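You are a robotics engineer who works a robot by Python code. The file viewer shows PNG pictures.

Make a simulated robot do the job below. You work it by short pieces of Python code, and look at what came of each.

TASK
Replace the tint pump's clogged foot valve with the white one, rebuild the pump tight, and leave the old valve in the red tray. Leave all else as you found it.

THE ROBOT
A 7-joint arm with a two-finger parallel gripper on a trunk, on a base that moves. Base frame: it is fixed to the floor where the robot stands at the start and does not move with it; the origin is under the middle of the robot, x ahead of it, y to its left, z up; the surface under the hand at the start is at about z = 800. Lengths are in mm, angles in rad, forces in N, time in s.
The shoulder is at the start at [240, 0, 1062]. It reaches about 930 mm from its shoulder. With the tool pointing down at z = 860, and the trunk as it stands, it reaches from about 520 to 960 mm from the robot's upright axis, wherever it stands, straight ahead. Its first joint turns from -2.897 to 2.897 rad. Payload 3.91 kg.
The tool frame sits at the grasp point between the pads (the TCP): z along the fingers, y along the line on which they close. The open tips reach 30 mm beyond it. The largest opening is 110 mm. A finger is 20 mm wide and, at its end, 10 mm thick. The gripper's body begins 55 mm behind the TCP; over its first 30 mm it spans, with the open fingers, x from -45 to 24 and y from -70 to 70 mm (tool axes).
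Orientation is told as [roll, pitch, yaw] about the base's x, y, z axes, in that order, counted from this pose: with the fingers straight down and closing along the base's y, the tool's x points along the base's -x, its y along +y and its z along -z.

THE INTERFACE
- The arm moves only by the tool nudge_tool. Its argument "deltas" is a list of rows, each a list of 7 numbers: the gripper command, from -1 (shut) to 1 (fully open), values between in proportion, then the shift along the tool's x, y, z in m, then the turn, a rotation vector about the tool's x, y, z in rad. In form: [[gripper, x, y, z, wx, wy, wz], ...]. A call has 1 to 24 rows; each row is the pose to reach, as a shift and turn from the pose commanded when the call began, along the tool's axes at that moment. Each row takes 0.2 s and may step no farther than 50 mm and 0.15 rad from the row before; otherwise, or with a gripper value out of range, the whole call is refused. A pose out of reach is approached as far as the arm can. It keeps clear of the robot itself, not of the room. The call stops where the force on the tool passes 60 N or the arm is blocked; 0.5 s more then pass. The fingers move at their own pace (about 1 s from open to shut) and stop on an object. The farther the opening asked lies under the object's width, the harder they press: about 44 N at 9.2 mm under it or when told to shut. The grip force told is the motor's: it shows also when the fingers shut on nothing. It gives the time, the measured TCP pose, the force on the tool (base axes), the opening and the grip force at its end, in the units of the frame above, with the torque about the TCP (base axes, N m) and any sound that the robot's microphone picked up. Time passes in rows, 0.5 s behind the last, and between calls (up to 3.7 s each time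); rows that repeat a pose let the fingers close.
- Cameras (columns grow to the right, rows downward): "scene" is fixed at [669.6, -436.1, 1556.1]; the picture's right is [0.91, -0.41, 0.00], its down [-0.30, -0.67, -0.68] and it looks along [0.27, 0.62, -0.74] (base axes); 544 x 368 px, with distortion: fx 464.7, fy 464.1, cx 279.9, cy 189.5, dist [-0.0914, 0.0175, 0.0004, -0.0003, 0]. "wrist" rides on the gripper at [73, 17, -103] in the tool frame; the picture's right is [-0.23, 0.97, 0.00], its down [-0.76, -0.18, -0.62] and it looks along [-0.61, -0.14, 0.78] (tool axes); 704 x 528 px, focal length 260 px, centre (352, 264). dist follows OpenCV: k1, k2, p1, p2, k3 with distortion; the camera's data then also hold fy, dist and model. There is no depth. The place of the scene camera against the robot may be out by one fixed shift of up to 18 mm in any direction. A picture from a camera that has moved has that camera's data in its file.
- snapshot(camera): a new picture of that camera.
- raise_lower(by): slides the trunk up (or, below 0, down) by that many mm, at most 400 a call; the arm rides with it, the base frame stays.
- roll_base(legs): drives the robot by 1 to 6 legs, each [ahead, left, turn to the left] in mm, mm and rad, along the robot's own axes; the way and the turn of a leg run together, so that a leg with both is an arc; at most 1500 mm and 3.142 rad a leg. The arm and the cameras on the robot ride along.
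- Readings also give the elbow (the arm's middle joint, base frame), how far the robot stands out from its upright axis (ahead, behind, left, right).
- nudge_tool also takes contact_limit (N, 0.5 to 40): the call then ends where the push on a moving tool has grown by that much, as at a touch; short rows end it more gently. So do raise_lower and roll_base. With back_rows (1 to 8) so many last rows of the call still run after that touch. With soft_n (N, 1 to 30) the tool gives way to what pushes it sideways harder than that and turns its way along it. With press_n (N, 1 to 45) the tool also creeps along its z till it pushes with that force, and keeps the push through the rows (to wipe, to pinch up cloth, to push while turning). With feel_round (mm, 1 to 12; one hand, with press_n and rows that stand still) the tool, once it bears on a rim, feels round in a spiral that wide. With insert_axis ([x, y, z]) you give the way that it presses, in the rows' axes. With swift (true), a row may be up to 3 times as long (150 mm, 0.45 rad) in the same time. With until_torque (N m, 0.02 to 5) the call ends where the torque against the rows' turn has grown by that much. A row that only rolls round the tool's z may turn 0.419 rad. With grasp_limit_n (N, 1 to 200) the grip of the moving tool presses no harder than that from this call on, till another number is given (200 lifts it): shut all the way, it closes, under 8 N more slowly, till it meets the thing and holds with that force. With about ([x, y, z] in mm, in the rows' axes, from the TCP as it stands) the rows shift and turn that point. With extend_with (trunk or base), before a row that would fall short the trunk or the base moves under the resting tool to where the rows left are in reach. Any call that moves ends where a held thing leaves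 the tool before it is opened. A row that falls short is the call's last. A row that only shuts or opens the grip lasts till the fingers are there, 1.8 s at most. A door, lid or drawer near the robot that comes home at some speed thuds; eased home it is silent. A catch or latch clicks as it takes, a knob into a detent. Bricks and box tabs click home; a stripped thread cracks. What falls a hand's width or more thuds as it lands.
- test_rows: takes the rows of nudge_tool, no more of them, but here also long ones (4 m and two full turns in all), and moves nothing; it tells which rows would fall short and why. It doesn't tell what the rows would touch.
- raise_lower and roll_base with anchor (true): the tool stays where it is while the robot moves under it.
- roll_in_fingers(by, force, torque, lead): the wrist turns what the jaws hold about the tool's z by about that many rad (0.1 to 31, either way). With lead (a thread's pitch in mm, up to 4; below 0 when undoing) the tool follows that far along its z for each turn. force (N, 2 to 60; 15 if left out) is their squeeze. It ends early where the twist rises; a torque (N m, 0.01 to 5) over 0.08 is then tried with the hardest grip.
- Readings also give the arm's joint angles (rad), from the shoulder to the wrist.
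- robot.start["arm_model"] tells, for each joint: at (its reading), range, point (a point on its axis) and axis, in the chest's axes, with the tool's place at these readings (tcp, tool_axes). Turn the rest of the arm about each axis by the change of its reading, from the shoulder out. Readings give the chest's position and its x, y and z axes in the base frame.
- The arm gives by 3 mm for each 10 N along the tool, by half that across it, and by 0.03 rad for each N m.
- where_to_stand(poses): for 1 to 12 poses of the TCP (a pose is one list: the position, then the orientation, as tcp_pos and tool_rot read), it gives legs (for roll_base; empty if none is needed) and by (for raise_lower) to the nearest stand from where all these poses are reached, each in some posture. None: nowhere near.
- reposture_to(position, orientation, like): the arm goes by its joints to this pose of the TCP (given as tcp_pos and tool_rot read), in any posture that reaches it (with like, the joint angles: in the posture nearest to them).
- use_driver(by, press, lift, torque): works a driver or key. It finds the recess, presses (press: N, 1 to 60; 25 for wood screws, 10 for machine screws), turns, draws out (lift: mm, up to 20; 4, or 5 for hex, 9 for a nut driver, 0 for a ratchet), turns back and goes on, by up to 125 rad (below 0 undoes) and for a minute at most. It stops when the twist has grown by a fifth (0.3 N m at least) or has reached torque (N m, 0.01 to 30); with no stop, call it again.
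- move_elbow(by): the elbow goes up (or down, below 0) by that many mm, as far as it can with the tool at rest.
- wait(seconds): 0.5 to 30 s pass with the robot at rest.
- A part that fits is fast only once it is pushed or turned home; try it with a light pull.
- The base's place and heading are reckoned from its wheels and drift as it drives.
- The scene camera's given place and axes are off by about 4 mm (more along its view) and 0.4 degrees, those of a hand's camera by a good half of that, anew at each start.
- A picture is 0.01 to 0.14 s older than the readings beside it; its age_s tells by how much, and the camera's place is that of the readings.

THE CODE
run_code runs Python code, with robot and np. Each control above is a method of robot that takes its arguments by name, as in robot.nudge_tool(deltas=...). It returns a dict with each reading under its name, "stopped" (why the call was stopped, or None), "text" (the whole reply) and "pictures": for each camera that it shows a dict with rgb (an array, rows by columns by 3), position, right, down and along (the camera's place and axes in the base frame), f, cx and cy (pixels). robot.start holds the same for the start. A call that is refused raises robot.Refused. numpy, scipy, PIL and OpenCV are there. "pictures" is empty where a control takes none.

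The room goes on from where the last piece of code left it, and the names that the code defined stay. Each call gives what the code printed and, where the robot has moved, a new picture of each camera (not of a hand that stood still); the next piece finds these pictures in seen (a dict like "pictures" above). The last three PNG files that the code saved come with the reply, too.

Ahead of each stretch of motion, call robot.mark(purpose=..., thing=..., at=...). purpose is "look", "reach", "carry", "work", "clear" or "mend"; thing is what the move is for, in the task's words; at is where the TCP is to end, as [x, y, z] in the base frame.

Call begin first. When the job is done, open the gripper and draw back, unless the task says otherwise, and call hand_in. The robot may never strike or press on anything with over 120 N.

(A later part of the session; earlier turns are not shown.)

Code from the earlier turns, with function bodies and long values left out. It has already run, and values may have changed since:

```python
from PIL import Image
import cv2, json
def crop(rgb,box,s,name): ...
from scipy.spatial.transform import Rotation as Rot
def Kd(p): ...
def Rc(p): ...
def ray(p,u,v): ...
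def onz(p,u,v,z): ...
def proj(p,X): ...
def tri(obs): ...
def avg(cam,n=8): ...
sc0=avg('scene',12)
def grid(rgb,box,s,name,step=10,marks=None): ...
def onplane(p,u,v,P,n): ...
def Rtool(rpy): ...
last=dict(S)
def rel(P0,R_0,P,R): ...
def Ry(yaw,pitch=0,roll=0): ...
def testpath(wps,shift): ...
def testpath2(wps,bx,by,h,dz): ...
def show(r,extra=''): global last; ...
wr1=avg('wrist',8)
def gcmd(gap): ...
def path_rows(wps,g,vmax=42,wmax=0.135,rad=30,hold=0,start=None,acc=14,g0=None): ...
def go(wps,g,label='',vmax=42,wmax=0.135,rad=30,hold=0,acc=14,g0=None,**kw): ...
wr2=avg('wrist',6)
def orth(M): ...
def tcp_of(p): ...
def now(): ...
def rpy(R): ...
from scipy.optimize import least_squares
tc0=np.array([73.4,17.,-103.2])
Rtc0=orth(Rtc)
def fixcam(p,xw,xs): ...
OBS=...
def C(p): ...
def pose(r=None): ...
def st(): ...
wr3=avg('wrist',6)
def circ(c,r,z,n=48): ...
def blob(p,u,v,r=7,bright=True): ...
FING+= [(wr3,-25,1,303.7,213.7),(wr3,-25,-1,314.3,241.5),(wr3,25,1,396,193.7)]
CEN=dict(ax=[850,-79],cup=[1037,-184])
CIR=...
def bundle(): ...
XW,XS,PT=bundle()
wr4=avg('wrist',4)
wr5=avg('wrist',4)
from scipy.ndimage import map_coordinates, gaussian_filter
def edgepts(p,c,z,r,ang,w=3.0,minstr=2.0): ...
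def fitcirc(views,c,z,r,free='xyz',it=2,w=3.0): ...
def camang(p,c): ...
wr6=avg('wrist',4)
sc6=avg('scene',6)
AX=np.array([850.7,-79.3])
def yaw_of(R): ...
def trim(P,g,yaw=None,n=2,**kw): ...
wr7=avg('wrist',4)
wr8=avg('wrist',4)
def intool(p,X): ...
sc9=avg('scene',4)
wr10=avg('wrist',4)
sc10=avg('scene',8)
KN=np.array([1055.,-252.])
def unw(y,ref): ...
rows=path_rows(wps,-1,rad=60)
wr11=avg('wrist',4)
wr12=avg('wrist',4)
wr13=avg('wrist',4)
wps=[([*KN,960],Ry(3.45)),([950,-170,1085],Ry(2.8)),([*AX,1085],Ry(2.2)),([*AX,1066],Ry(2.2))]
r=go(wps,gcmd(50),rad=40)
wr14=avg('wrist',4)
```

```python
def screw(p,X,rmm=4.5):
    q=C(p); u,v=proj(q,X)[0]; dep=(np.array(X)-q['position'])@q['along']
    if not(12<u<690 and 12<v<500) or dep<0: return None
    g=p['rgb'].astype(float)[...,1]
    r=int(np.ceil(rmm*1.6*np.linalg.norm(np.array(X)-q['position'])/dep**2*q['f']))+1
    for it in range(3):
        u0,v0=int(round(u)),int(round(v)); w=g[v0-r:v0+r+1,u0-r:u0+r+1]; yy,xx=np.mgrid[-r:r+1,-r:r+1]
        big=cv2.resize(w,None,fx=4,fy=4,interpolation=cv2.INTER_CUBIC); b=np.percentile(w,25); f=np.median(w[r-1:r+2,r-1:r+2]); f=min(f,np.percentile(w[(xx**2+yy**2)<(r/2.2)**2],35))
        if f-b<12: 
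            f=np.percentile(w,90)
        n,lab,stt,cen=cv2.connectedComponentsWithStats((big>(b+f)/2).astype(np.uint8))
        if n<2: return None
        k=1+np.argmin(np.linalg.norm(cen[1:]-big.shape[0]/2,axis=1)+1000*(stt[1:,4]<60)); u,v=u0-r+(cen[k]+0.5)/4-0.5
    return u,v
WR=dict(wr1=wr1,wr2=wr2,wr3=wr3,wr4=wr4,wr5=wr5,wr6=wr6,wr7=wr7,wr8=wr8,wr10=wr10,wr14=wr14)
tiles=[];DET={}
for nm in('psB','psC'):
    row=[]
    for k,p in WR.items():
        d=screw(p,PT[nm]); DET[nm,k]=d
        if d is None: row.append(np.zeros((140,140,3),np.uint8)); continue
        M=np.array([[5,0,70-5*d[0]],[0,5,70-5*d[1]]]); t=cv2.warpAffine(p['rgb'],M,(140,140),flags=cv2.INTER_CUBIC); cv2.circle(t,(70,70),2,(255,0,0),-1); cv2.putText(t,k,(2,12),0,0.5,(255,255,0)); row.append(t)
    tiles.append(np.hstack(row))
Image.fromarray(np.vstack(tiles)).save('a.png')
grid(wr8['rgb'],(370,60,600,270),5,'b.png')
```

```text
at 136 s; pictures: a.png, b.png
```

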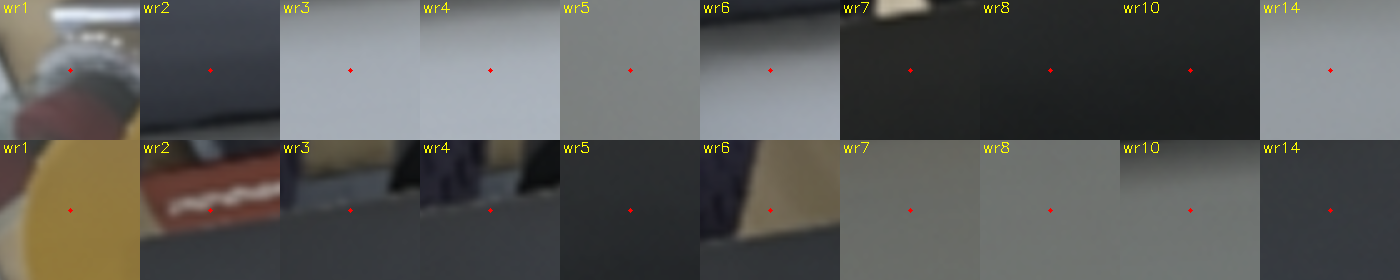

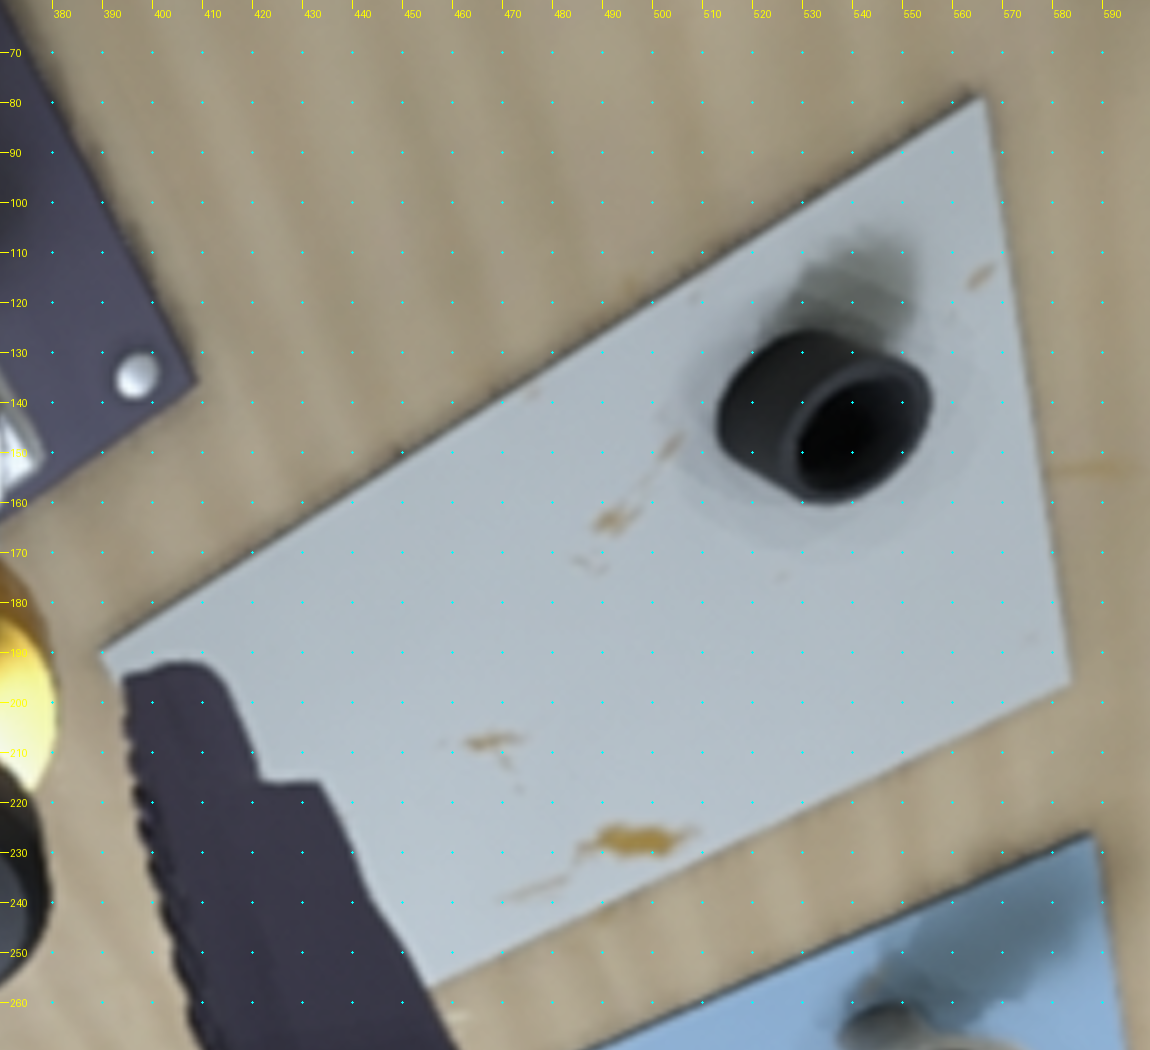

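```python
def screw(p,X,rmm=4.5):
    q=C(p); u,v=proj(q,X)[0]; dep=(np.array(X)-q['position'])@q['along']
    if not(14<u<688 and 14<v<500) or dep<0: return None
    g=p['rgb'].astype(float)[...,1]
    r=int(np.ceil(rmm*1.5*np.linalg.norm(np.array(X)-q['position'])/dep**2*q['f']))+1
    for it in range(3):
        u0,v0=int(round(u)),int(round(v)); w=g[v0-r:v0+r+1,u0-r:u0+r+1]; yy,xx=np.mgrid[-r:r+1,-r:r+1]
        big=cv2.resize(w,None,fx=4,fy=4,interpolation=cv2.INTER_CUBIC); b=np.percentile(w,25); f=np.percentile(w[(xx**2+yy**2)<(r/2.2)**2],25)
        if f-b<12: f=np.percentile(w,90)
        n,lab,stt,cen=cv2.connectedComponentsWithStats((big>(b+f)/2).astype(np.uint8))
        if n<2: return None
        k=1+np.argmin(np.linalg.norm(cen[1:]-big.shape[0]/2,axis=1)+1000*(stt[1:,4]<60)); u,v=np.array([u0,v0])-r+(cen[k]+0.5)/4-0.5
    return u,v
tiles=[];DET={}
for nm in('psB','psC'):
    row=[]
    for k,p in WR.items():
        d=screw(p,PT[nm]); DET[nm,k]=d
        if d is None: row.append(np.zeros((140,140,3),np.uint8)); continue
        M=np.array([[5,0,70-5*d[0]],[0,5,70-5*d[1]]]); t=cv2.warpAffine(p['rgb'],M,(140,140),flags=cv2.INTER_CUBIC); cv2.circle(t,(70,70),2,(255,0,0),-1); cv2.putText(t,k,(2,12),0,0.5,(255,255,0)); row.append(t)
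    tiles.append(np.hstack(row))
Image.fromarray(np.vstack(tiles)).save('a.png')
def linefit(p,A,B,w=3):
    q=C(p); img=gaussian_filter(p['rgb'].astype(float),(0.6,0.6,0)); f=img[...,2]-0.3*img[...,0]; out=[]
    a,b=proj(q,[A,B]); t=(b-a)/np.linalg.norm(b-a); n=np.array([t[1],-t[0]])
    for s_ in np.arange(4,min(28,np.linalg.norm(b-a))):
        u=a+t*s_; s=np.arange(-w-.5,w+.51,.25); xy=u+s[:,None]*n
        if xy.min()<1: continue
        pr=map_coordinates(f,[xy[:,1],xy[:,0]],order=1); g=abs(pr[4:]-pr[:-4]); i=np.argmax(g); ww=np.clip(g-0.6*g[i],0,None); out.append(u+n*(ww@s[2:-2])/ww.sum())
    vx,vy,x0,y0=cv2.fitLine(np.float32(out),cv2.DIST_HUBER,0,.01,.01).ravel(); return np.cross([x0,y0,1],[x0+vx,y0+vy,1])
MAT=[PT['mat1'],PT['mat2'],PT['mat2']+PT['mat3']-PT['mat1'],PT['mat3']]
def corner(p,i):
    x=np.cross(linefit(p,MAT[i],MAT[(i+1)%4],5),linefit(p,MAT[i],MAT[i-1],5)); return x[:2]/x[2]
MD={}; row=[]
for nm,i,ks in (('mat1',0,'wr2 wr3 wr4 wr6 wr7 wr8 wr10'),('mat2',1,'wr2 wr3 wr4 wr5 wr6 wr10 wr14'),('mat3',3,'wr8 wr10')):
    for k in ks.split():
        d=corner(WR[k],i); MD[nm,k]=d
        M=np.array([[5,0,70-5*d[0]],[0,5,70-5*d[1]]]); t=cv2.warpAffine(WR[k]['rgb'],M,(140,140),flags=cv2.INTER_CUBIC); cv2.circle(t,(70,70),2,(255,0,0),-1); cv2.putText(t,nm+k,(2,12),0,0.5,(255,255,0)); row.append(t)
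Image.fromarray(np.vstack([np.hstack(row[:8]),np.hstack(row[8:])])).save('b.png')
```

```text
at 136 s; pictures: a.png, b.png
```

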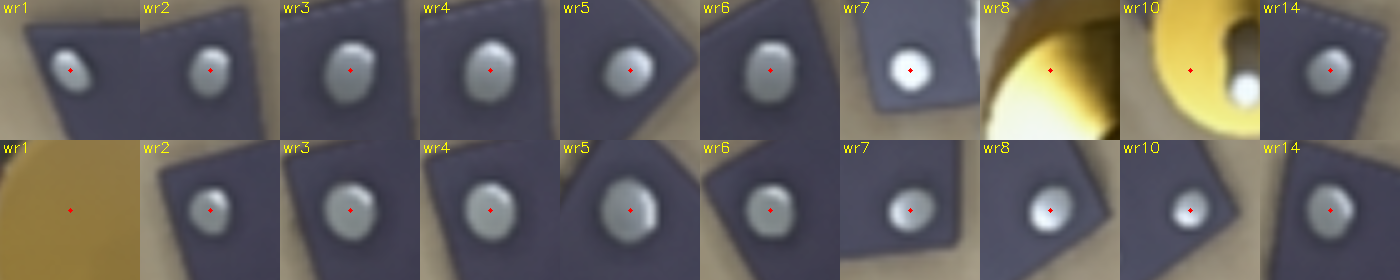

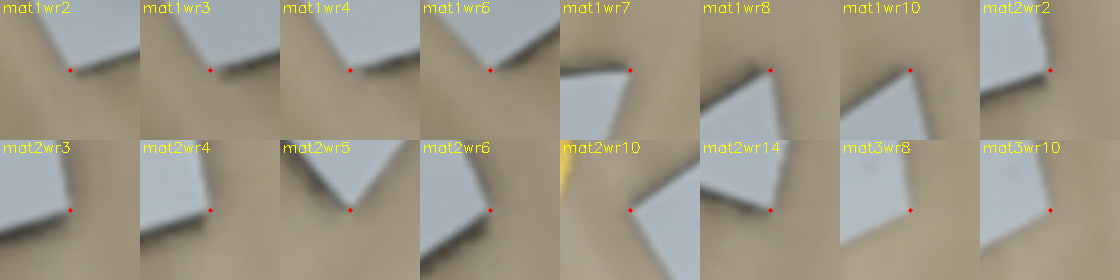

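```python
for nm in ('psB','psC'):
    OBS[nm]=[o for o in OBS[nm] if o[0] is sc0]+[(WR[k],*DET[nm,k]) for k in WR if not((nm=='psB' and k in('wr8','wr10')) or (nm=='psC' and k=='wr1'))]
for nm in('mat1','mat2','mat3'):
    OBS[nm]=[o for o in OBS[nm] if o[0] is sc0 or o[0] is wr1]+[(WR[k],*d) for (n_,k),d in MD.items() if n_==nm]
OBS['mat1'].append((wr12,122,152.5)); OBS['mat3'].append((wr12,463.5,133))
def autoc(p,c,z,r,span,free='xyz',off=0):
    a0=camang(p,c)+off; x,e,E=fitcirc([(p,a0+np.linspace(-span,span,20))],c,z,r,free); return (p,[tuple(a) for a in E[0][1]])
CIR['captop']=('ax',996,17.2,[o for o in CIR['captop'][3] if o[0] is wr1 or o[0] is wr2]+[autoc(wr3,AX,997,17.2,1.9),autoc(wr4,AX,996,17.2,1.9)])
CIR['captop5']=('ax',997,17.2,[autoc(wr5,AX,997.5,17.2,1.9)])
CIR['captop6']=('ax',1001,17.2,[autoc(wr6,AX,1001,17.2,1.9),autoc(wr8,[850,-78],1001,17.2,1.9),autoc(wr10,[850,-78],1001,17.2,3),autoc(wr14,AX,1001,17.2,2.6)])
CIR['cuptop']=('cup',835,15.5,CIR['cuptop'][3][:3]+[(wr12,[(180,261),(183,272),(192,282),(205,288.5),(222,291),(236,288),(243,281),(183,251),(191,245.3),(203,243),(218,245.5),(232,253),(242,265)]),(wr8,[(556,140),(552,133.5),(545,131.5),(535,134),(527.5,142),(525.3,151),(528,158),(535,160.5),(545,158),(553,150)])])
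CIR['cupin']=('cup',835,12.5,CIR['cupin'][3][:1]+[(wr12,[(186.5,259),(190,251),(201,247.7),(215,250),(229,258),(238,269),(239.5,278),(232,286),(220,287),(205,283.5),(193,274)])])
CIR['cupbot']=('cup',803,15.5,CIR['cupbot'][3][:3]+[(wr12,[(214,215.5),(226,212),(240,214.5),(252,222),(260,232),(262,242)]),(wr8,[(531,125.3),(523,128),(516,135),(512.7,143),(514,150)])])
PIC={}
def fixcam(p,xw,xs,dp=None):
    q=dict(p)
    if p['f']>400:
        Rm=Rot.from_rotvec(xs[3:6]).as_matrix()@orth(Rc(p).T); q['position']=np.array(p['position'])+xs[:3]
    else:
        P,R=tcp_of(p)
        if dp is None: dp=PIC.get(id(p))
        if dp is not None: P=P+dp[:3]; R=Rot.from_rotvec(dp[3:]).as_matrix()@R
        q['position']=P+R@(tc0+xw[:3]); Rm=R@Rot.from_rotvec(xw[3:6]).as_matrix()@Rtc0
    q['right'],q['down'],q['along']=Rm.T; return q
def pin(q,X):
    Xc=(np.atleast_2d(X)-q['position'])@Rc(q).T
    if q['f']>400: return proj(q,X)
    return Xc[:,:2]/Xc[:,2:]*q['f']+[q['cx'],q['cy']]
def bundle():
    names=list(OBS); X0=np.array([PT.get(n,tri(OBS[n])[0]) for n in names]); cn=list(CEN); ci=list(CIR); k=15+3*len(names); k2=k+2*len(cn); k3=k2+2*len(ci)
    pics={id(o[0]):o[0] for n in names for o in OBS[n]}; pics.update({id(o[0]):o[0] for n in ci for o in CIR[n][3]}); wp=[i for i in pics if pics[i]['f']<400]
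    XN={(n,j):cv2.undistortPoints(np.array(uv,float)[:,None,:],*Kd(p))[:,0] for n in ci for j,(p,uv) in enumerate(CIR[n][3])}
    def res(x):
        xw,xs=x[:6],x[6:12]; w,zt,dy=x[12:15]; X=x[15:k].reshape(-1,3); out=[]
        cen=dict(zip(cn,x[k:k2].reshape(-1,2))); zr=dict(zip(ci,x[k2:k3].reshape(-1,2))); dp=dict(zip(wp,x[k3:].reshape(-1,6)))
        Cc={i:fixcam(p,xw,xs,dp.get(i)) for i,p in pics.items()}
        for n,Xi in zip(names,X):
            for p,u,v in OBS[n]: out+=list((pin(Cc[id(p)],Xi)[0]-[u,v])/0.4)
            if n.startswith('mat'): out.append((Xi[2]-803)/0.8)
        Rm=Rot.from_rotvec(xw[3:6]).as_matrix()@Rtc0
        for p,y,sx,u,v in FING:
            Xc=Rm.T@(np.array([sx*w,y+np.sign(y)*dy,zt])-tc0-xw[:3]); out+=list((Xc[:2]/Xc[2]*p['f']+[352,264]-[u,v])/0.5)
        for n in ci:
            z,rr=zr[n]; c=cen[CIR[n][0]]
            for j,(p,uv) in enumerate(CIR[n][3]):
                q=Cc[id(p)]; xn=XN[n,j]; D=np.c_[xn,np.ones(len(xn))]@Rc(q); t=(z-q['position'][2])/D[:,2]; Q=q['position']+D*t[:,None]
                out+=list((np.linalg.norm(Q[:,:2]-c,axis=1)-rr)/(t/q['f'])/0.8)
            out+=[(z-CIR[n][1])/8]
        out+=[(zr['captop5'][1]-zr['captop'][1])/0.1,(zr['captop6'][1]-zr['captop'][1])/0.1]
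        out+=list(xw[:3]/2)+list(xw[3:]/0.004)+list(xs[:3]/12)+list(xs[3:]/0.007)+[(w-10)/1,(zt-30)/1,dy/0.7]
        D=x[k3:].reshape(-1,6); out+=list((D[:,:3]/0.6).ravel())+list((D[:,3:]/0.0015).ravel())
        return np.array(out)
    x0=np.r_[XW,XS,10,30,0,X0.ravel(),np.array([CEN[c] for c in cn],float).ravel(),np.array([CIR[n][1:3] for n in ci],float).ravel(),np.zeros(6*len(wp))]
    s=least_squares(res,x0,loss='soft_l1',f_scale=2,x_scale='jac',max_nfev=12)
    sd=np.sqrt(np.diag(np.linalg.inv(s.jac.T@s.jac)))
    print('wrist',s.x[:3],np.degrees(s.x[3:6]).round(2).tolist(),'sd',sd[:3],'scene',s.x[6:9],np.degrees(s.x[9:12]).round(2).tolist(),'fing',s.x[12:15],'rms',np.sqrt(np.mean(res(s.x)**2)))
    P_={n:X for n,X in zip(names,s.x[15:k].reshape(-1,3))}
    for i,d in zip(wp,s.x[k3:].reshape(-1,6)): PIC[i]=d
    print([ (PIC[i][:3].round(1).tolist()) for i in wp])
    for i,n in enumerate(names): print(n,P_[n],sd[15+3*i:18+3*i],round(max(np.abs(proj(fixcam(p,s.x[:6],s.x[6:12]),P_[n])[0]-[u,v]).max() for p,u,v in OBS[n]),1))
    for i,n in enumerate(cn): P_[n]=s.x[k+2*i:k+2*i+2]; print(n,P_[n],sd[k+2*i:k+2*i+2])
    for i,n in enumerate(ci): print(n,s.x[k2+2*i:k2+2*i+2],sd[k2+2*i:k2+2*i+2])
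    return s.x[:6],s.x[6:12],P_
import time; t0=time.time(); XW,XS,PT=bundle(); print(time.time()-t0)
```

```text
wrist [-2.8 -1.3  0.7] [0.02, -0.12, -0.47] sd [0.4 0.2 0.7] scene [ -3.5   9.9 -18.3] [-0.2, 0.14, -0.25] fing [ 9.5 29.2  0.9] rms 0.5694589849378602
[[-0.1, 0.7, -0.2], [-0.0, -0.6, 0.0], [1.2, 0.3, 0.3], [-0.4, -0.2, -0.3], [-0.9, 0.2, 0.6], [-0.2, 0.4, 0.0], [0.2, -0.1, 0.1], [0.1, -0.2, -0.4], [0.3, -0.3, 0.2], [0.9, -0.0, -0.8], [-0.5, -0.3, 0.4], [0.1, 0.3, 0.4]]
psA [785.6  67.  808.6] [0.6 0.6 1.2] 0.1
psB [ 812.5 -117.4  808.2] [0.3 0.3 0.9] 0.3
psC [ 897.8 -104.8  807.7] [0.3 0.3 0.9] 0.3
mat1 [1081.1 -136.   802.9] [0.4 0.4 0.5] 0.4
mat2 [ 863.4 -167.5  802.8] [0.3 0.3 0.6] 0.5
mat3 [1104.5 -299.3  802.8] [0.6 0.6 0.6] 0.2
nut [705.3 223.4 823.3] [0.6 0.6 1.4] 0.3
s1 [671.3 191.1 810.8] [0.6 0.6 1.4] 0.3
s2 [746.5 202.3 808.6] [0.6 0.6 1.3] 0.4
s3 [632.6 460.2 811.6] [1.3 1.8 2.8] 0.1
hole [846.5 253.6 820.7] [1.1 1.2 2.5] 0.1
knobtop [ 850.2  -77.8 1041.2] [0.4 0.4 0.7] 0.2
lid [ 835.1   25.6 1009.7] [0.4 0.4 0.8] 0.3
valve [713.2  69.  825.4] [0.5 0.6 1.4] 0.1
ax [850.5 -77.9] [0.2 0.2]
cup [1037.4 -182.3] [0.4 0.4]
captop [995.   17.4] [0.7 0.1]
capbot [979.4  18.8] [1.1 0.4]
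cuptop [834.7  15.7] [0.5 0.1]
cupin [834.6  12.8] [0.6 0.1]
cupbot [803.9  15.9] [0.9 0.3]
captop5 [996.   17.4] [1.  0.1]
captop6 [999.6  17.5] [0.8 0.1]
7.991453647613525
at 136 s; pictures: none, as the robot has not moved
```

```python
AX=PT['ax'].copy(); CUP=PT['cup'].copy()
OFF=np.array([2.2,0.6,0.0])   # reading minus camera-frame pose
def now2():
    P,R=now(); Pr,Rr=pose(last); return (P+Pr-OFF)/2, orth(R+Rr)
def pose(r=None):
    if r is None: return now2()
    return np.array(r['tcp_pos'],float),Rtool(r['tool_rot'])
def st():
    P,R=now2(); print('   now',P,rpy(R)); return P,R
def trim(P,g,yaw=None,n=2,**kw):
    P0,R_0=now2(); d=np.array(rel(P0,R_0,P,Ry(yaw_of(R_0) if yaw is None else yaw)))
    r=show(robot.nudge_tool(deltas=[[g]+[float(a) for a in d*(i+1)/n] for i in range(n)],**kw)); st(); return r
robot.mark(purpose='reach',thing='pump cap',at=[853,-77,1006])
r=go([([*AX,1045],Ry(2.2)),([*AX,1006],Ry(2.2))],gcmd(45),vmax=22,acc=9,rad=10); P,R=st()
wr15=avg('wrist',3); x,e,_=fitcirc([(wr15,camang(wr15,AX)+np.linspace(-1.9,1.9,30))],AX,999.6,17.4,'xy'); print(x,e,intool(wr15,x[:3]))
```

```text
t 137.7 stop None tcp [853.6, -79.3, 1005.5] rot [-0.004, 0.003, 2.193] F [0.0, 0.4, -0.4] T [0.0, 0.0, 0.02] gap 45.2 gf 0.1
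   > joints allow a turn about the tool's z of: [2.793, -3.142]
   now [ 851.4  -78.9 1005.9] [-0.004, 0.0014, 2.1947]
[850.6 -77.5 999.6  17.4] 0.19 [-0.8  0.3  6.7]
at 138 s; pictures: scene, wrist
```

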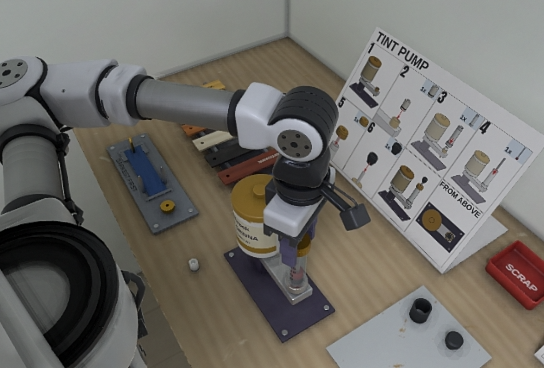

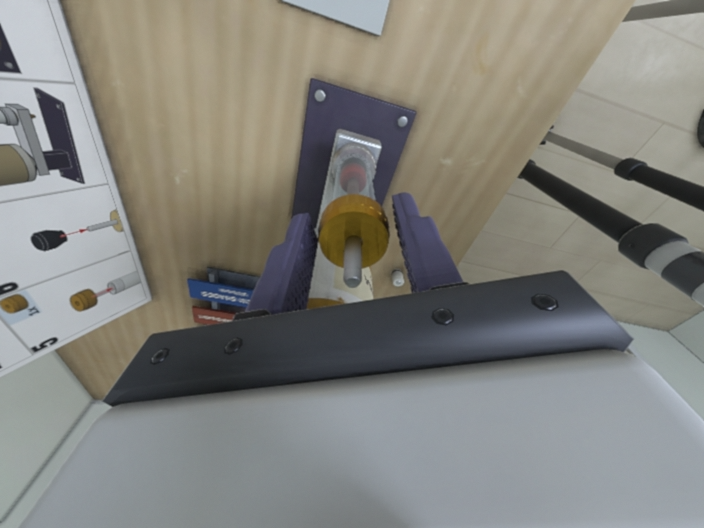

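```python
d=[-0.0008,0.0002,-0.009,0,0,0]
r=show(robot.nudge_tool(deltas=[[gcmd(43)]+d,[-1]+d],grasp_limit_n=25)); st()
robot.mark(purpose='work',thing='pump cap',at=[853,-77,1025])
r=show(robot.nudge_tool(deltas=[[-1,0,0,-0.0002*k,0,0,-0.3*k] for k in (1,2,3,4)],until_torque=0.5)); st()
r=show(robot.nudge_tool(deltas=[[-1,0,0,-z/1000,0,0,0] for z in (2,4,7,10)],contact_limit=6)); st()
sc15=avg('scene',4); crop(sc15['rgb'],(260,190,340,310),8,'a.png')
```

```text
t 139.2 stop None tcp [852.4, -77.5, 1014.0] rot [-0.003, 0.001, 2.197] F [-0.3, -0.6, 0.2] T [-0.05, 0.01, -0.01] gap 36.9 gf 22.0
   > joints allow a turn about the tool's z of: [2.793, -3.142]
   now [ 850.5  -77.4 1014.2] [-0.0039, 0.0011, 2.1973]
 t 140.6 stop None tcp [852.1, -77.7, 1015.8] rot [0.0, 0.006, -2.882] F [-0.3, -0.6, -0.9] T [0.02, 0.0, 0.03] gap 35.4 gf 21.5
   > joints allow a turn about the tool's z of: [4.014, -2.094]
   now [ 850.   -78.5 1015.7] [-0.0001, 0.0049, -2.8812]
 t 141.7 stop stopped in row 3: the force on the tool changed by as much as was asked; the commanded pose now lies on the row's line, as far along as the tool got tcp [852.0, -77.8, 1016.0] rot [0.0, 0.003, -2.883] F [-0.4, 0.5, 0.1] T [-0.01, 0.02, 0.0] gap 35.4 gf 21.8
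   > joints allow a turn about the tool's z of: [4.014, -2.094]
   > stopped in row 3: the force on the tool changed by as much as was asked; the commanded pose now lies on the row's line, as far along as the tool got
   now [ 850.   -78.5 1015.9] [-0.0002, 0.0033, -2.8826]
at 142 s; pictures: scene, wrist, a.png
```

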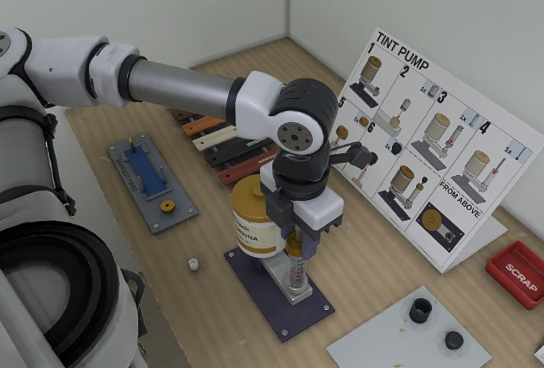

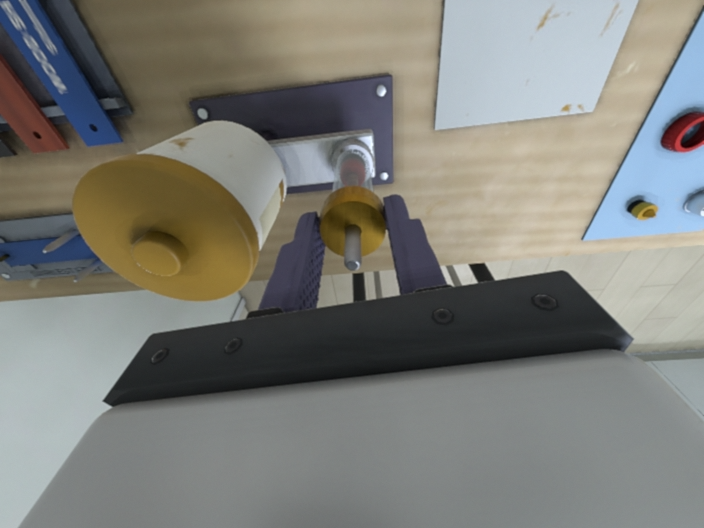

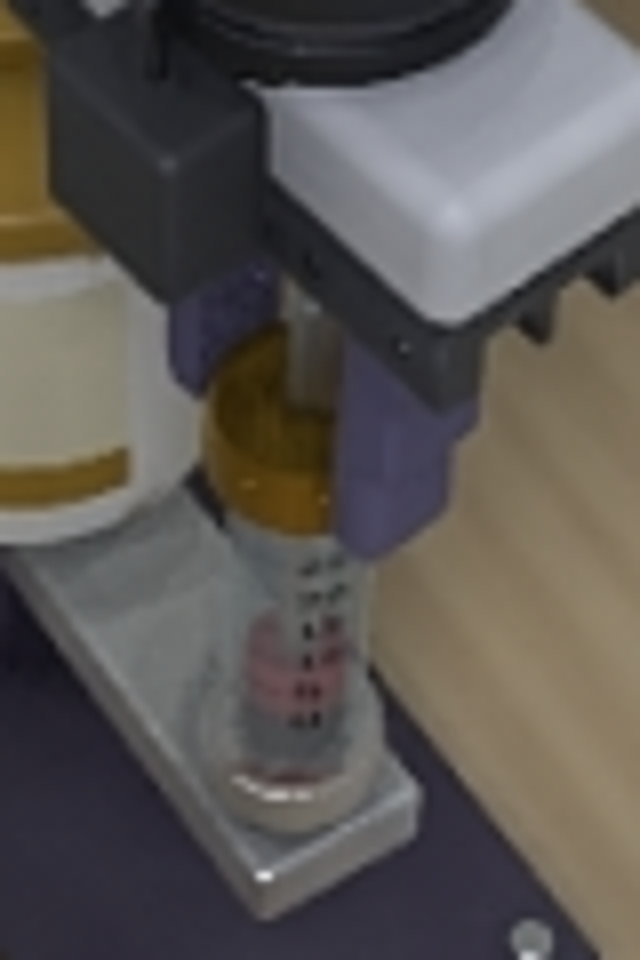

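```python
wr16=avg('wrist',6); sc16=avg('scene',10)
def tiltfit(views,z,r=17.4):
    E=[]
    for p,span in views:
        x,e,Ei=fitcirc([(p,camang(p,AX)+np.linspace(-span,span,50))],AX,z,r,'xyz'); E+=Ei
    def res(v):
        n=np.array([v[3],v[4],1.]); n/=np.linalg.norm(n); out=[]
        for j,(q,uv) in enumerate(E):
            xn=(uv-[q['cx'],q['cy']])/q['f']; D=np.c_[xn,np.ones(len(xn))]@Rc(q); o=q['position']+v[6+3*j:9+3*j]; t=((v[:3]-o)@n)/(D@n); Q=o+D*t[:,None]
            out+=list((np.linalg.norm(Q-v[:3],axis=1)-v[5])/(t/q['f'])/0.3)
        return np.r_[out,v[6:]/0.4,(v[5]-17.4)/0.15]
    s=least_squares(res,np.r_[AX,z,0,0,r,np.zeros(3*len(E))],loss='soft_l1'); sd=np.sqrt(np.diag(np.linalg.inv(s.jac.T@s.jac)))
    print(s.x[:3],'tilt deg',np.degrees(s.x[3:5]),np.degrees(sd[3:5]),'r',s.x[5].round(2))
tiltfit([(wr3,1.9),(wr4,1.9)],995); tiltfit([(wr6,1.9)],999.3); tiltfit([(wr7,1.7)],1005);tiltfit([(wr8,1.9),(wr10,3),(wr14,2.6),(wr15,2.6)],999.6); tiltfit([(wr14,2.6),(wr15,2.6)],999.6); tiltfit([(wr16,2.6)],1000)
ims=[np.array(crop(p['rgb'],(278,222,318,300),9,'a.png')) for p in (sc0,sc6,sc10,sc16)]
Image.fromarray(np.hstack(ims)).save('a.png')
ims=[np.array(crop(p['rgb'],(305,130,400,285),6,'b.png')) for p in (wr15,wr16)]
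Image.fromarray(np.hstack(ims)).save('b.png')
```

```text
[850.5 -78.5 995.5] tilt deg [-0.3  3.1] [0.3 0.5] r 17.4
[850.5 -78.  999.3] tilt deg [0.3 1.9] [0.5 0.8] r 17.4
[ 851.3  -78.  1006.5] tilt deg [ 1.1 -2.5] [0.4 1.1] r 17.4
[ 850.7  -77.8 1000.2] tilt deg [-0.6  1.3] [0.3 0.3] r 17.5
[ 850.9  -78.4 1001.1] tilt deg [-0.6  1.4] [0.3 0.4] r 17.35
[850.3 -78.6 999.8] tilt deg [-0.6 -0.3] [0.5 0.4] r 17.4
at 142 s; pictures: a.png, b.png
```

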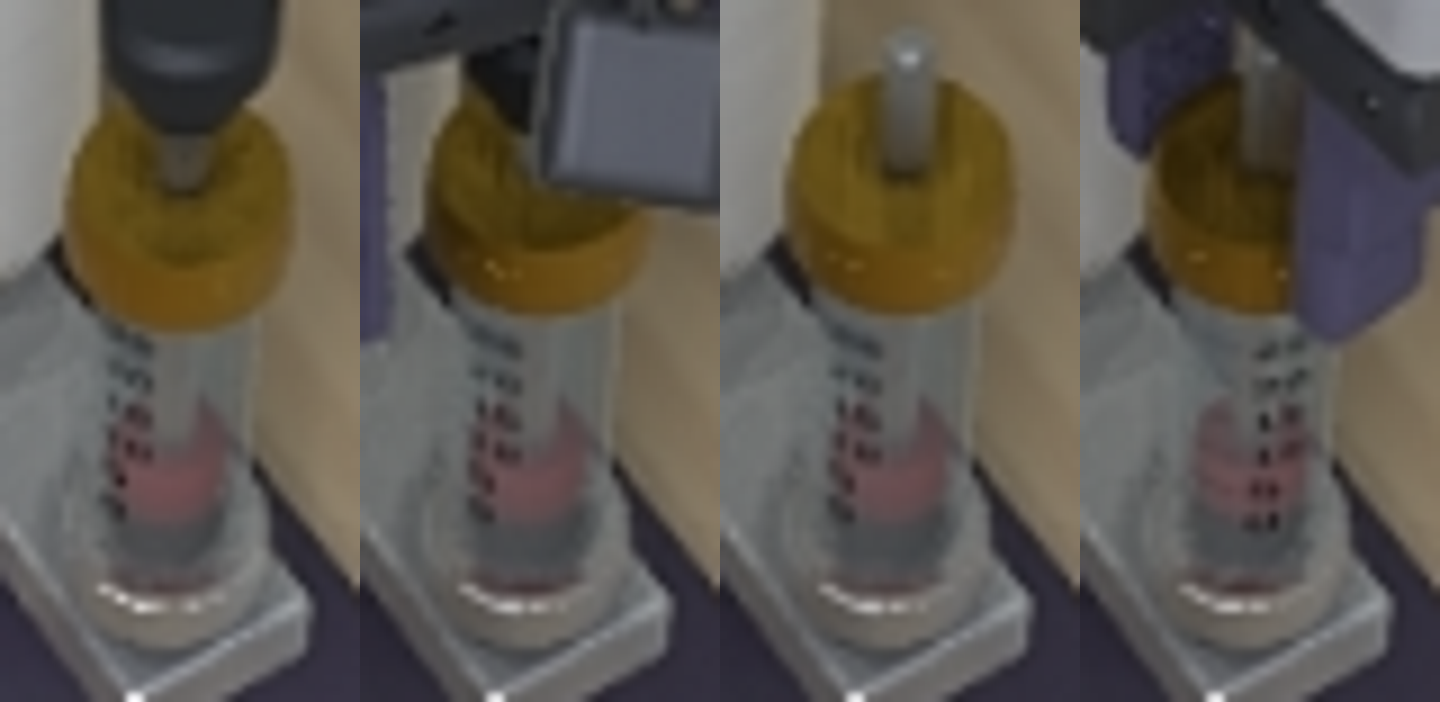

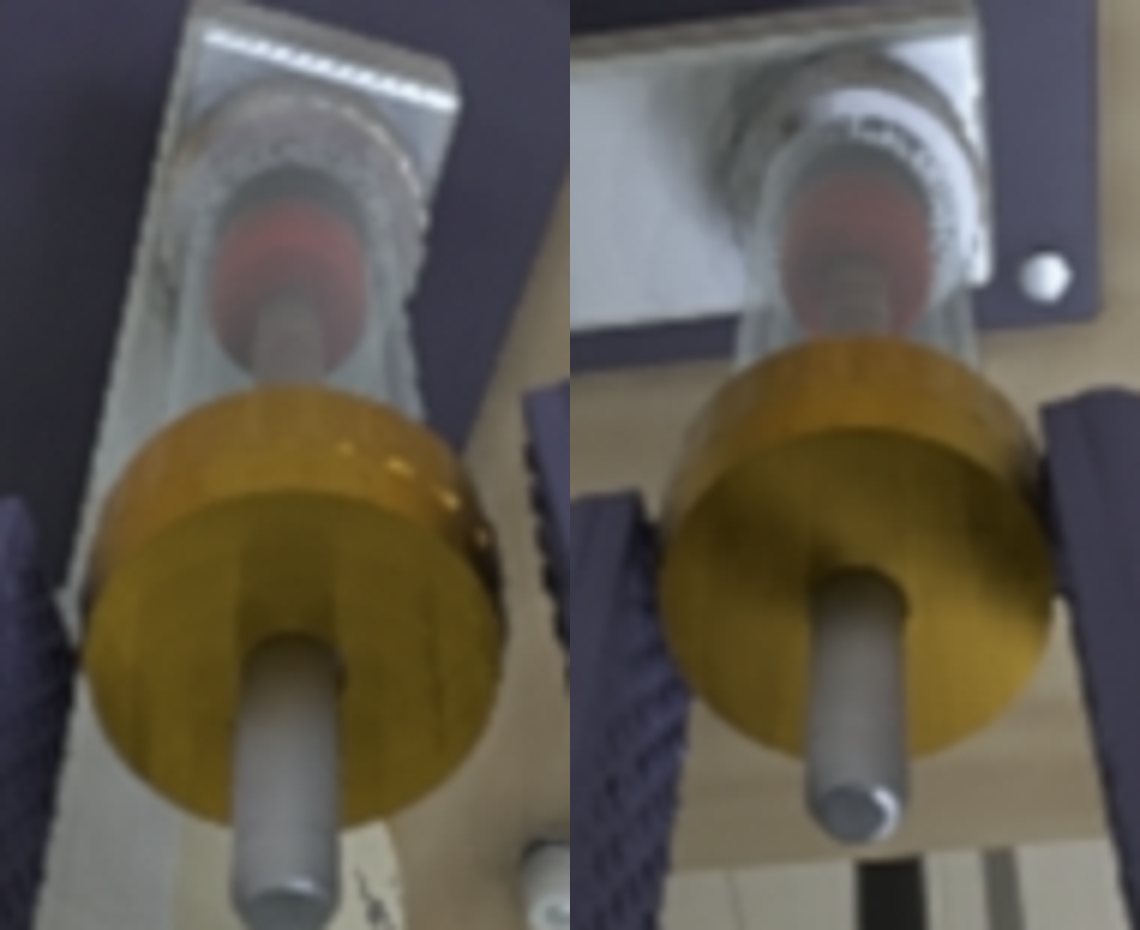

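```python
robot.mark(purpose='work',thing='pump barrel',at=[852,-77,1022])
r=show(robot.roll_in_fingers(by=-12,force=25,torque=0.6,lead=-1.5)); st(); print(r['joint angles'])
wr17=avg('wrist',4); sc17=avg('scene',8)
ims=[np.array(crop(p['rgb'],(272,212,322,302),9,'a.png')) for p in (sc16,sc17)]
Image.fromarray(np.hstack(ims)).save('a.png')
grid(wr17['rgb'],(290,120,420,290),6,'b.png')
```

```text
t 203.1 stop None tcp [851.9, -77.4, 1018.5] rot [-0.01, 0.009, 2.829] F [-0.1, 0.0, -0.2] T [0.01, 0.0, 0.04] gap 54.5 gf 0.1
   > mean force: [0.03, 0.05, -0.09]
   > fingers rolled: -12.008
   > strokes: 6
   now [ 850.   -78.1 1018.3] [-0.0109, 0.0077, 2.8305]
[-1.33, 1.665, 1.393, 2.419, 1.389, 1.614, -0.433]
at 203 s; pictures: scene, wrist, a.png, b.png
```

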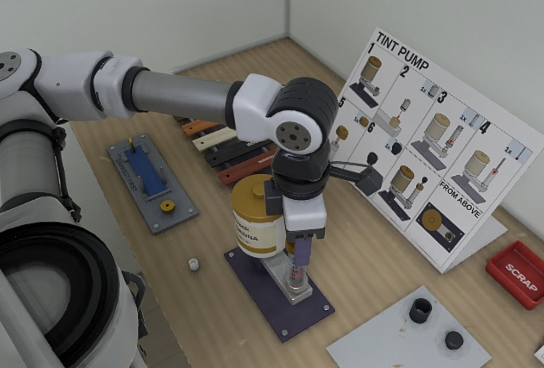

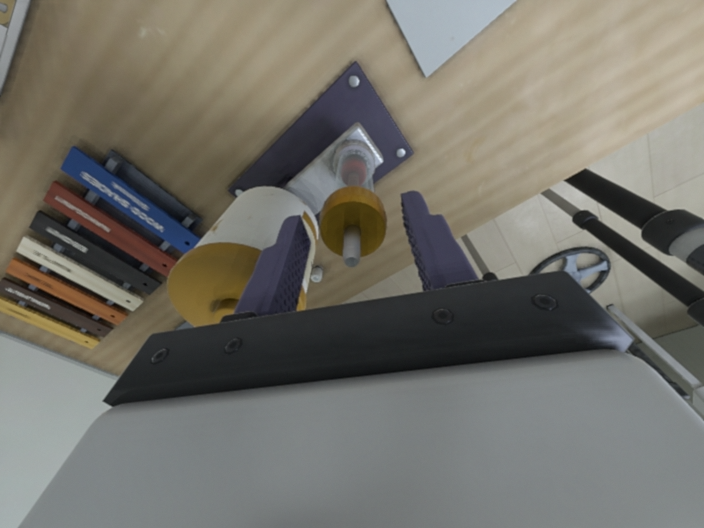

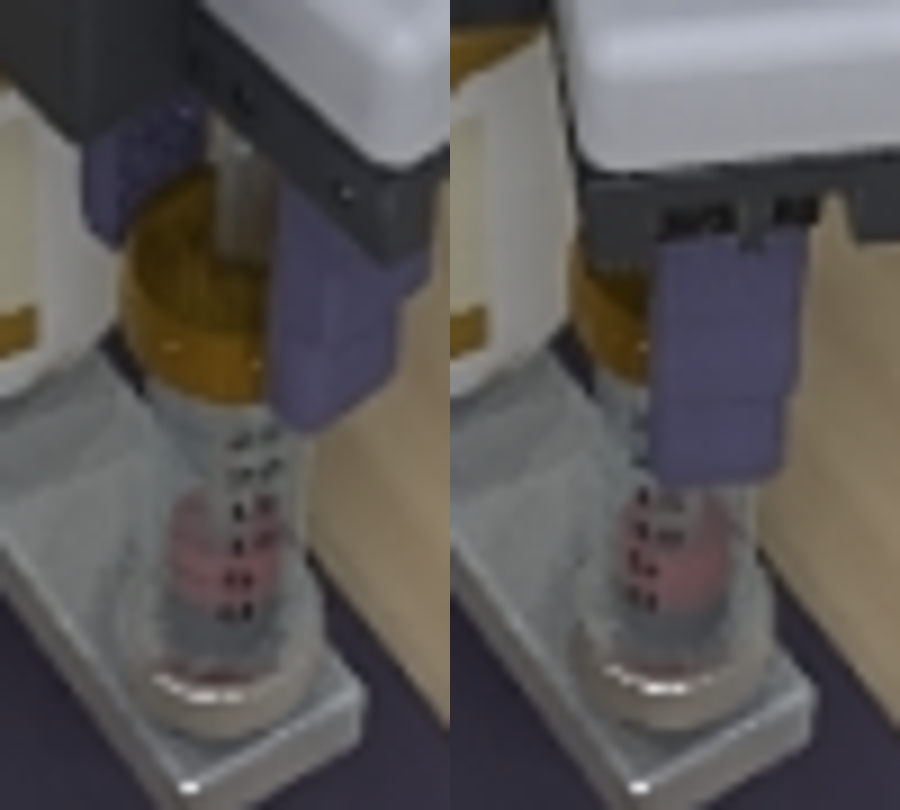

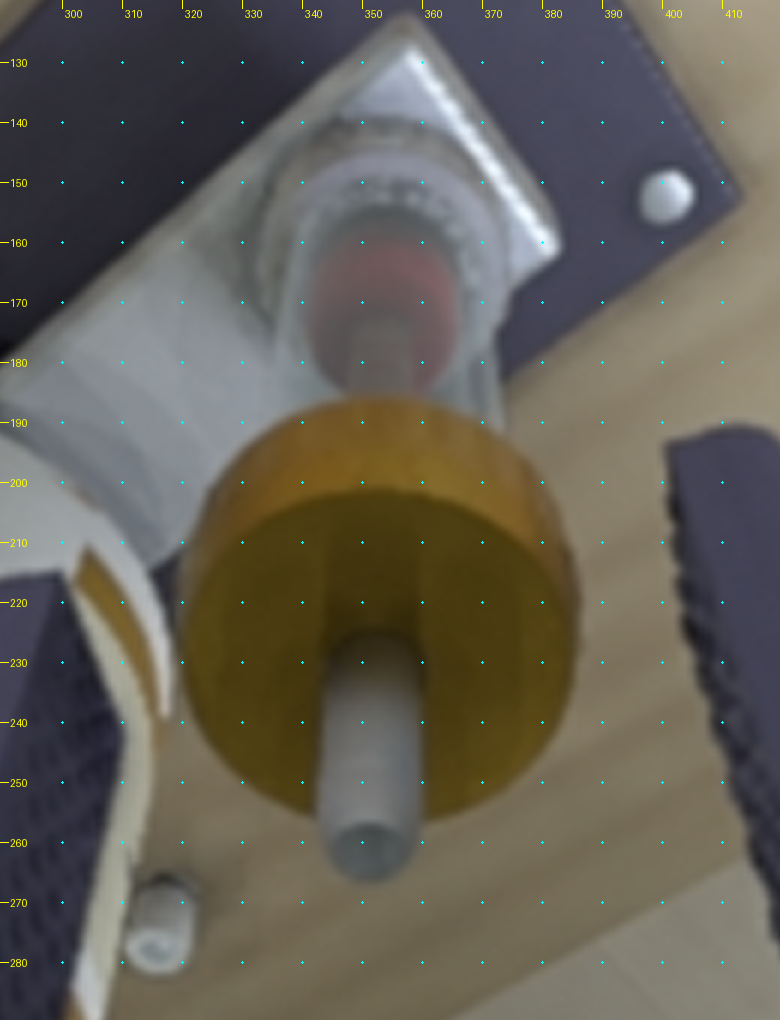

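```python
print(fitcirc([(wr17,camang(wr17,AX)+np.linspace(-2.4,2.4,30))],AX,1003,17.4,'xyz')[:2],fitcirc([(wr17,camang(wr17,AX)+np.linspace(-2.4,2.4,30))],AX,1003,17.4,'z')[:2])
robot.mark(purpose='work',thing='pump barrel',at=[852,-77,1020])
trim([*AX,1013],gcmd(45))
r=show(robot.roll_in_fingers(by=-14,force=25,torque=0.6,lead=-1.5)); st(); print(r['joint angles'])
wr18=avg('wrist',4); sc18=avg('scene',8)
ims=[np.array(crop(p['rgb'],(272,212,322,302),9,'a.png')) for p in (sc17,sc18)]
Image.fromarray(np.hstack(ims)).save('a.png')
grid(wr18['rgb'],(290,120,420,290),6,'b.png')
```

```text
(array([ 850.3,  -78. , 1002. ,   17.4]), 0.1) (array([ 850.5,  -77.9, 1002.3,   17.4]), 0.24)
 t 204.0 stop None tcp [852.8, -78.1, 1013.8] rot [0.003, 0.0, 2.829] F [0.0, 0.2, -0.3] T [-0.01, -0.02, 0.02] gap 44.7 gf 0.0
   > joints allow a turn about the tool's z of: [3.316, -2.618]
   now [ 850.5  -78.  1013.4] [0.0029, -0.0, 2.8298]
 t 252.2 stop it has come off its thread and is still held tcp [852.4, -76.8, 1019.8] rot [-0.001, -0.001, -1.175] F [-0.3, -0.3, -1.6] T [0.0, 0.0, -0.01] gap 35.6 gf 22.5
   > fingers rolled: -11.711
   > strokes: 5
   > stopped: it has come off its thread and is still held
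   now [ 850.4  -77.1 1020.3] [-0.0016, -0.0012, -1.1755]
[-1.339, 1.731, 1.421, 2.409, 1.349, 1.552, -2.686]
at 252 s; pictures: scene, wrist, a.png, b.png
```

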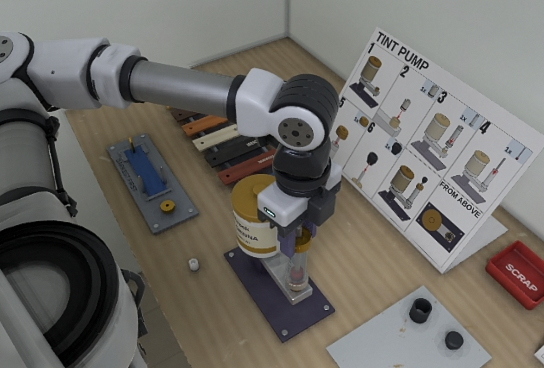

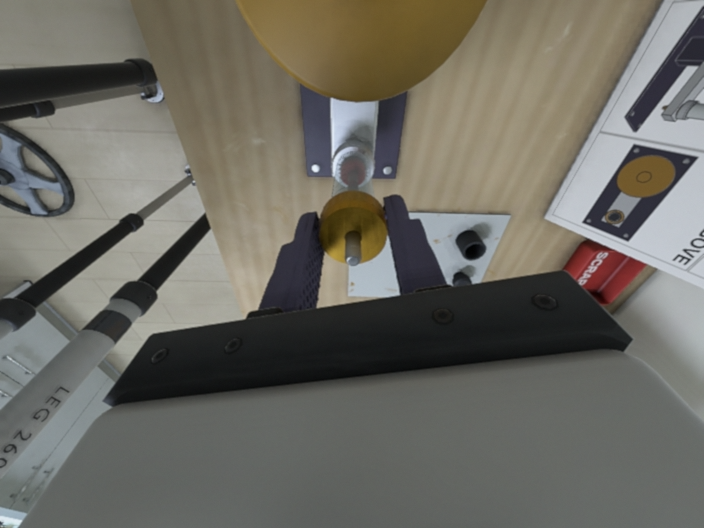

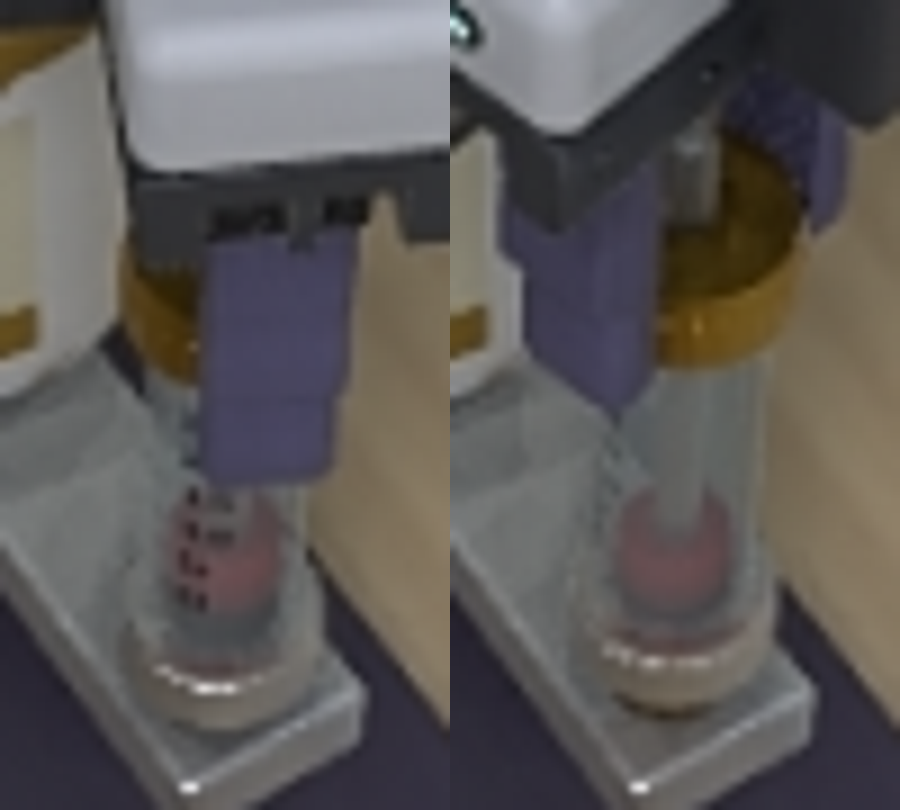

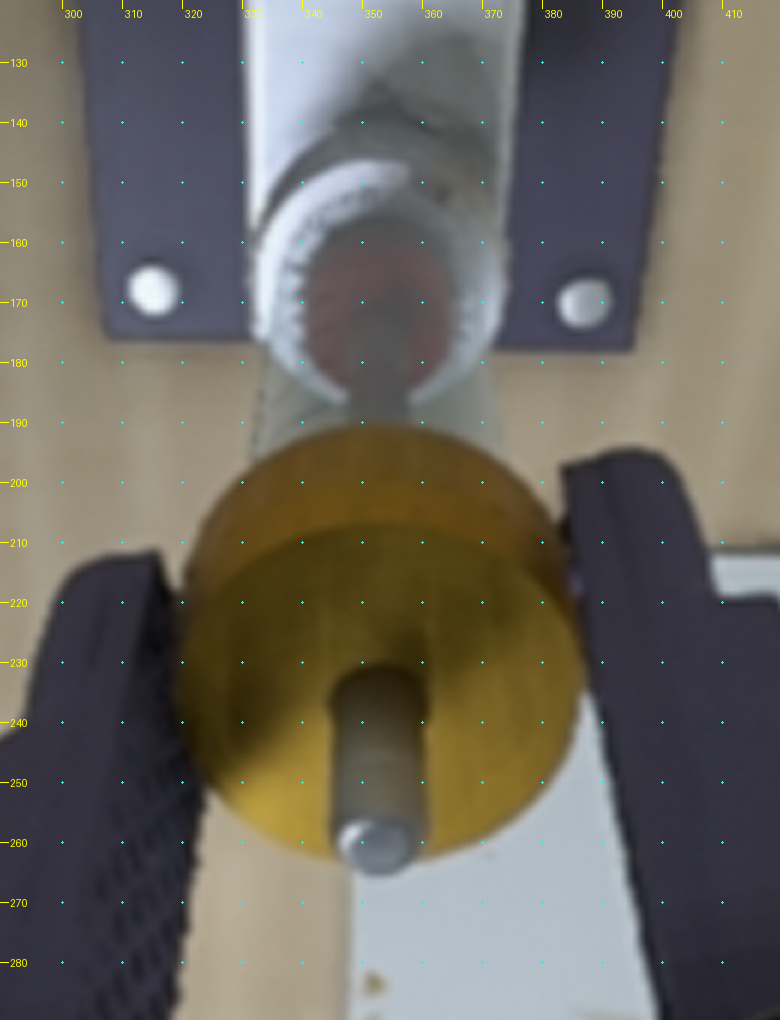

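```python
def zonaxis(p,u,v,c):
    q=C(p); r_=ray(q,u,v); o=q['position']; t=((np.array(c)-o[:2])@r_[:2])/(r_[:2]@r_[:2]); return o+t*r_
for n,p,top,hole in (('wr10',wr10,(351.8,160.3),(351.7,150.5)),('wr14',wr14,(353.7,212),(353.8,191)),('wr15',wr15,(352,282),(353.2,241.5)),('wr16',wr16,(352.6,265),(353,230.5)),('wr17',wr17,(351,261.7),(351.8,230)),('wr18',wr18,(352.5,260.8),(352.7,236.3))):
    a,b=zonaxis(p,*top,AX),zonaxis(p,*hole,AX); print(n,a,b,round(a[2]-b[2],1))
ims=[np.array(crop(p['rgb'],(280,255,316,300),9,'a.png')) for p in (sc0,sc9,sc10,sc16)]
ims2=[np.array(crop(p['rgb'],(280,255,316,300),9,'a.png')) for p in (sc16,sc17,sc18,sc18)]
A_=np.vstack([np.hstack(ims),np.hstack(ims2)]).astype(float); A_=np.clip((A_-50)*2,0,255).astype(np.uint8); Image.fromarray(A_).save('a.png')
```

```text
wr10 [ 851.   -78.1 1028.4] [850.9 -78.1 998.5] 29.8
wr14 [ 851.   -77.6 1028.7] [850.6 -77.8 998. ] 30.7
wr15 [ 851.3  -77.5 1029.5] [850.9 -77.7 999.4] 30.1
wr16 [ 850.5  -78.6 1029. ] [850.6 -78.9 999.6] 29.3
wr17 [ 850.6  -77.8 1028.4] [ 850.6  -77.7 1000.8] 27.6
wr18 [ 850.8  -77.8 1029.1] [ 850.9  -77.8 1008.2] 20.8
at 252 s; pictures: a.png
```

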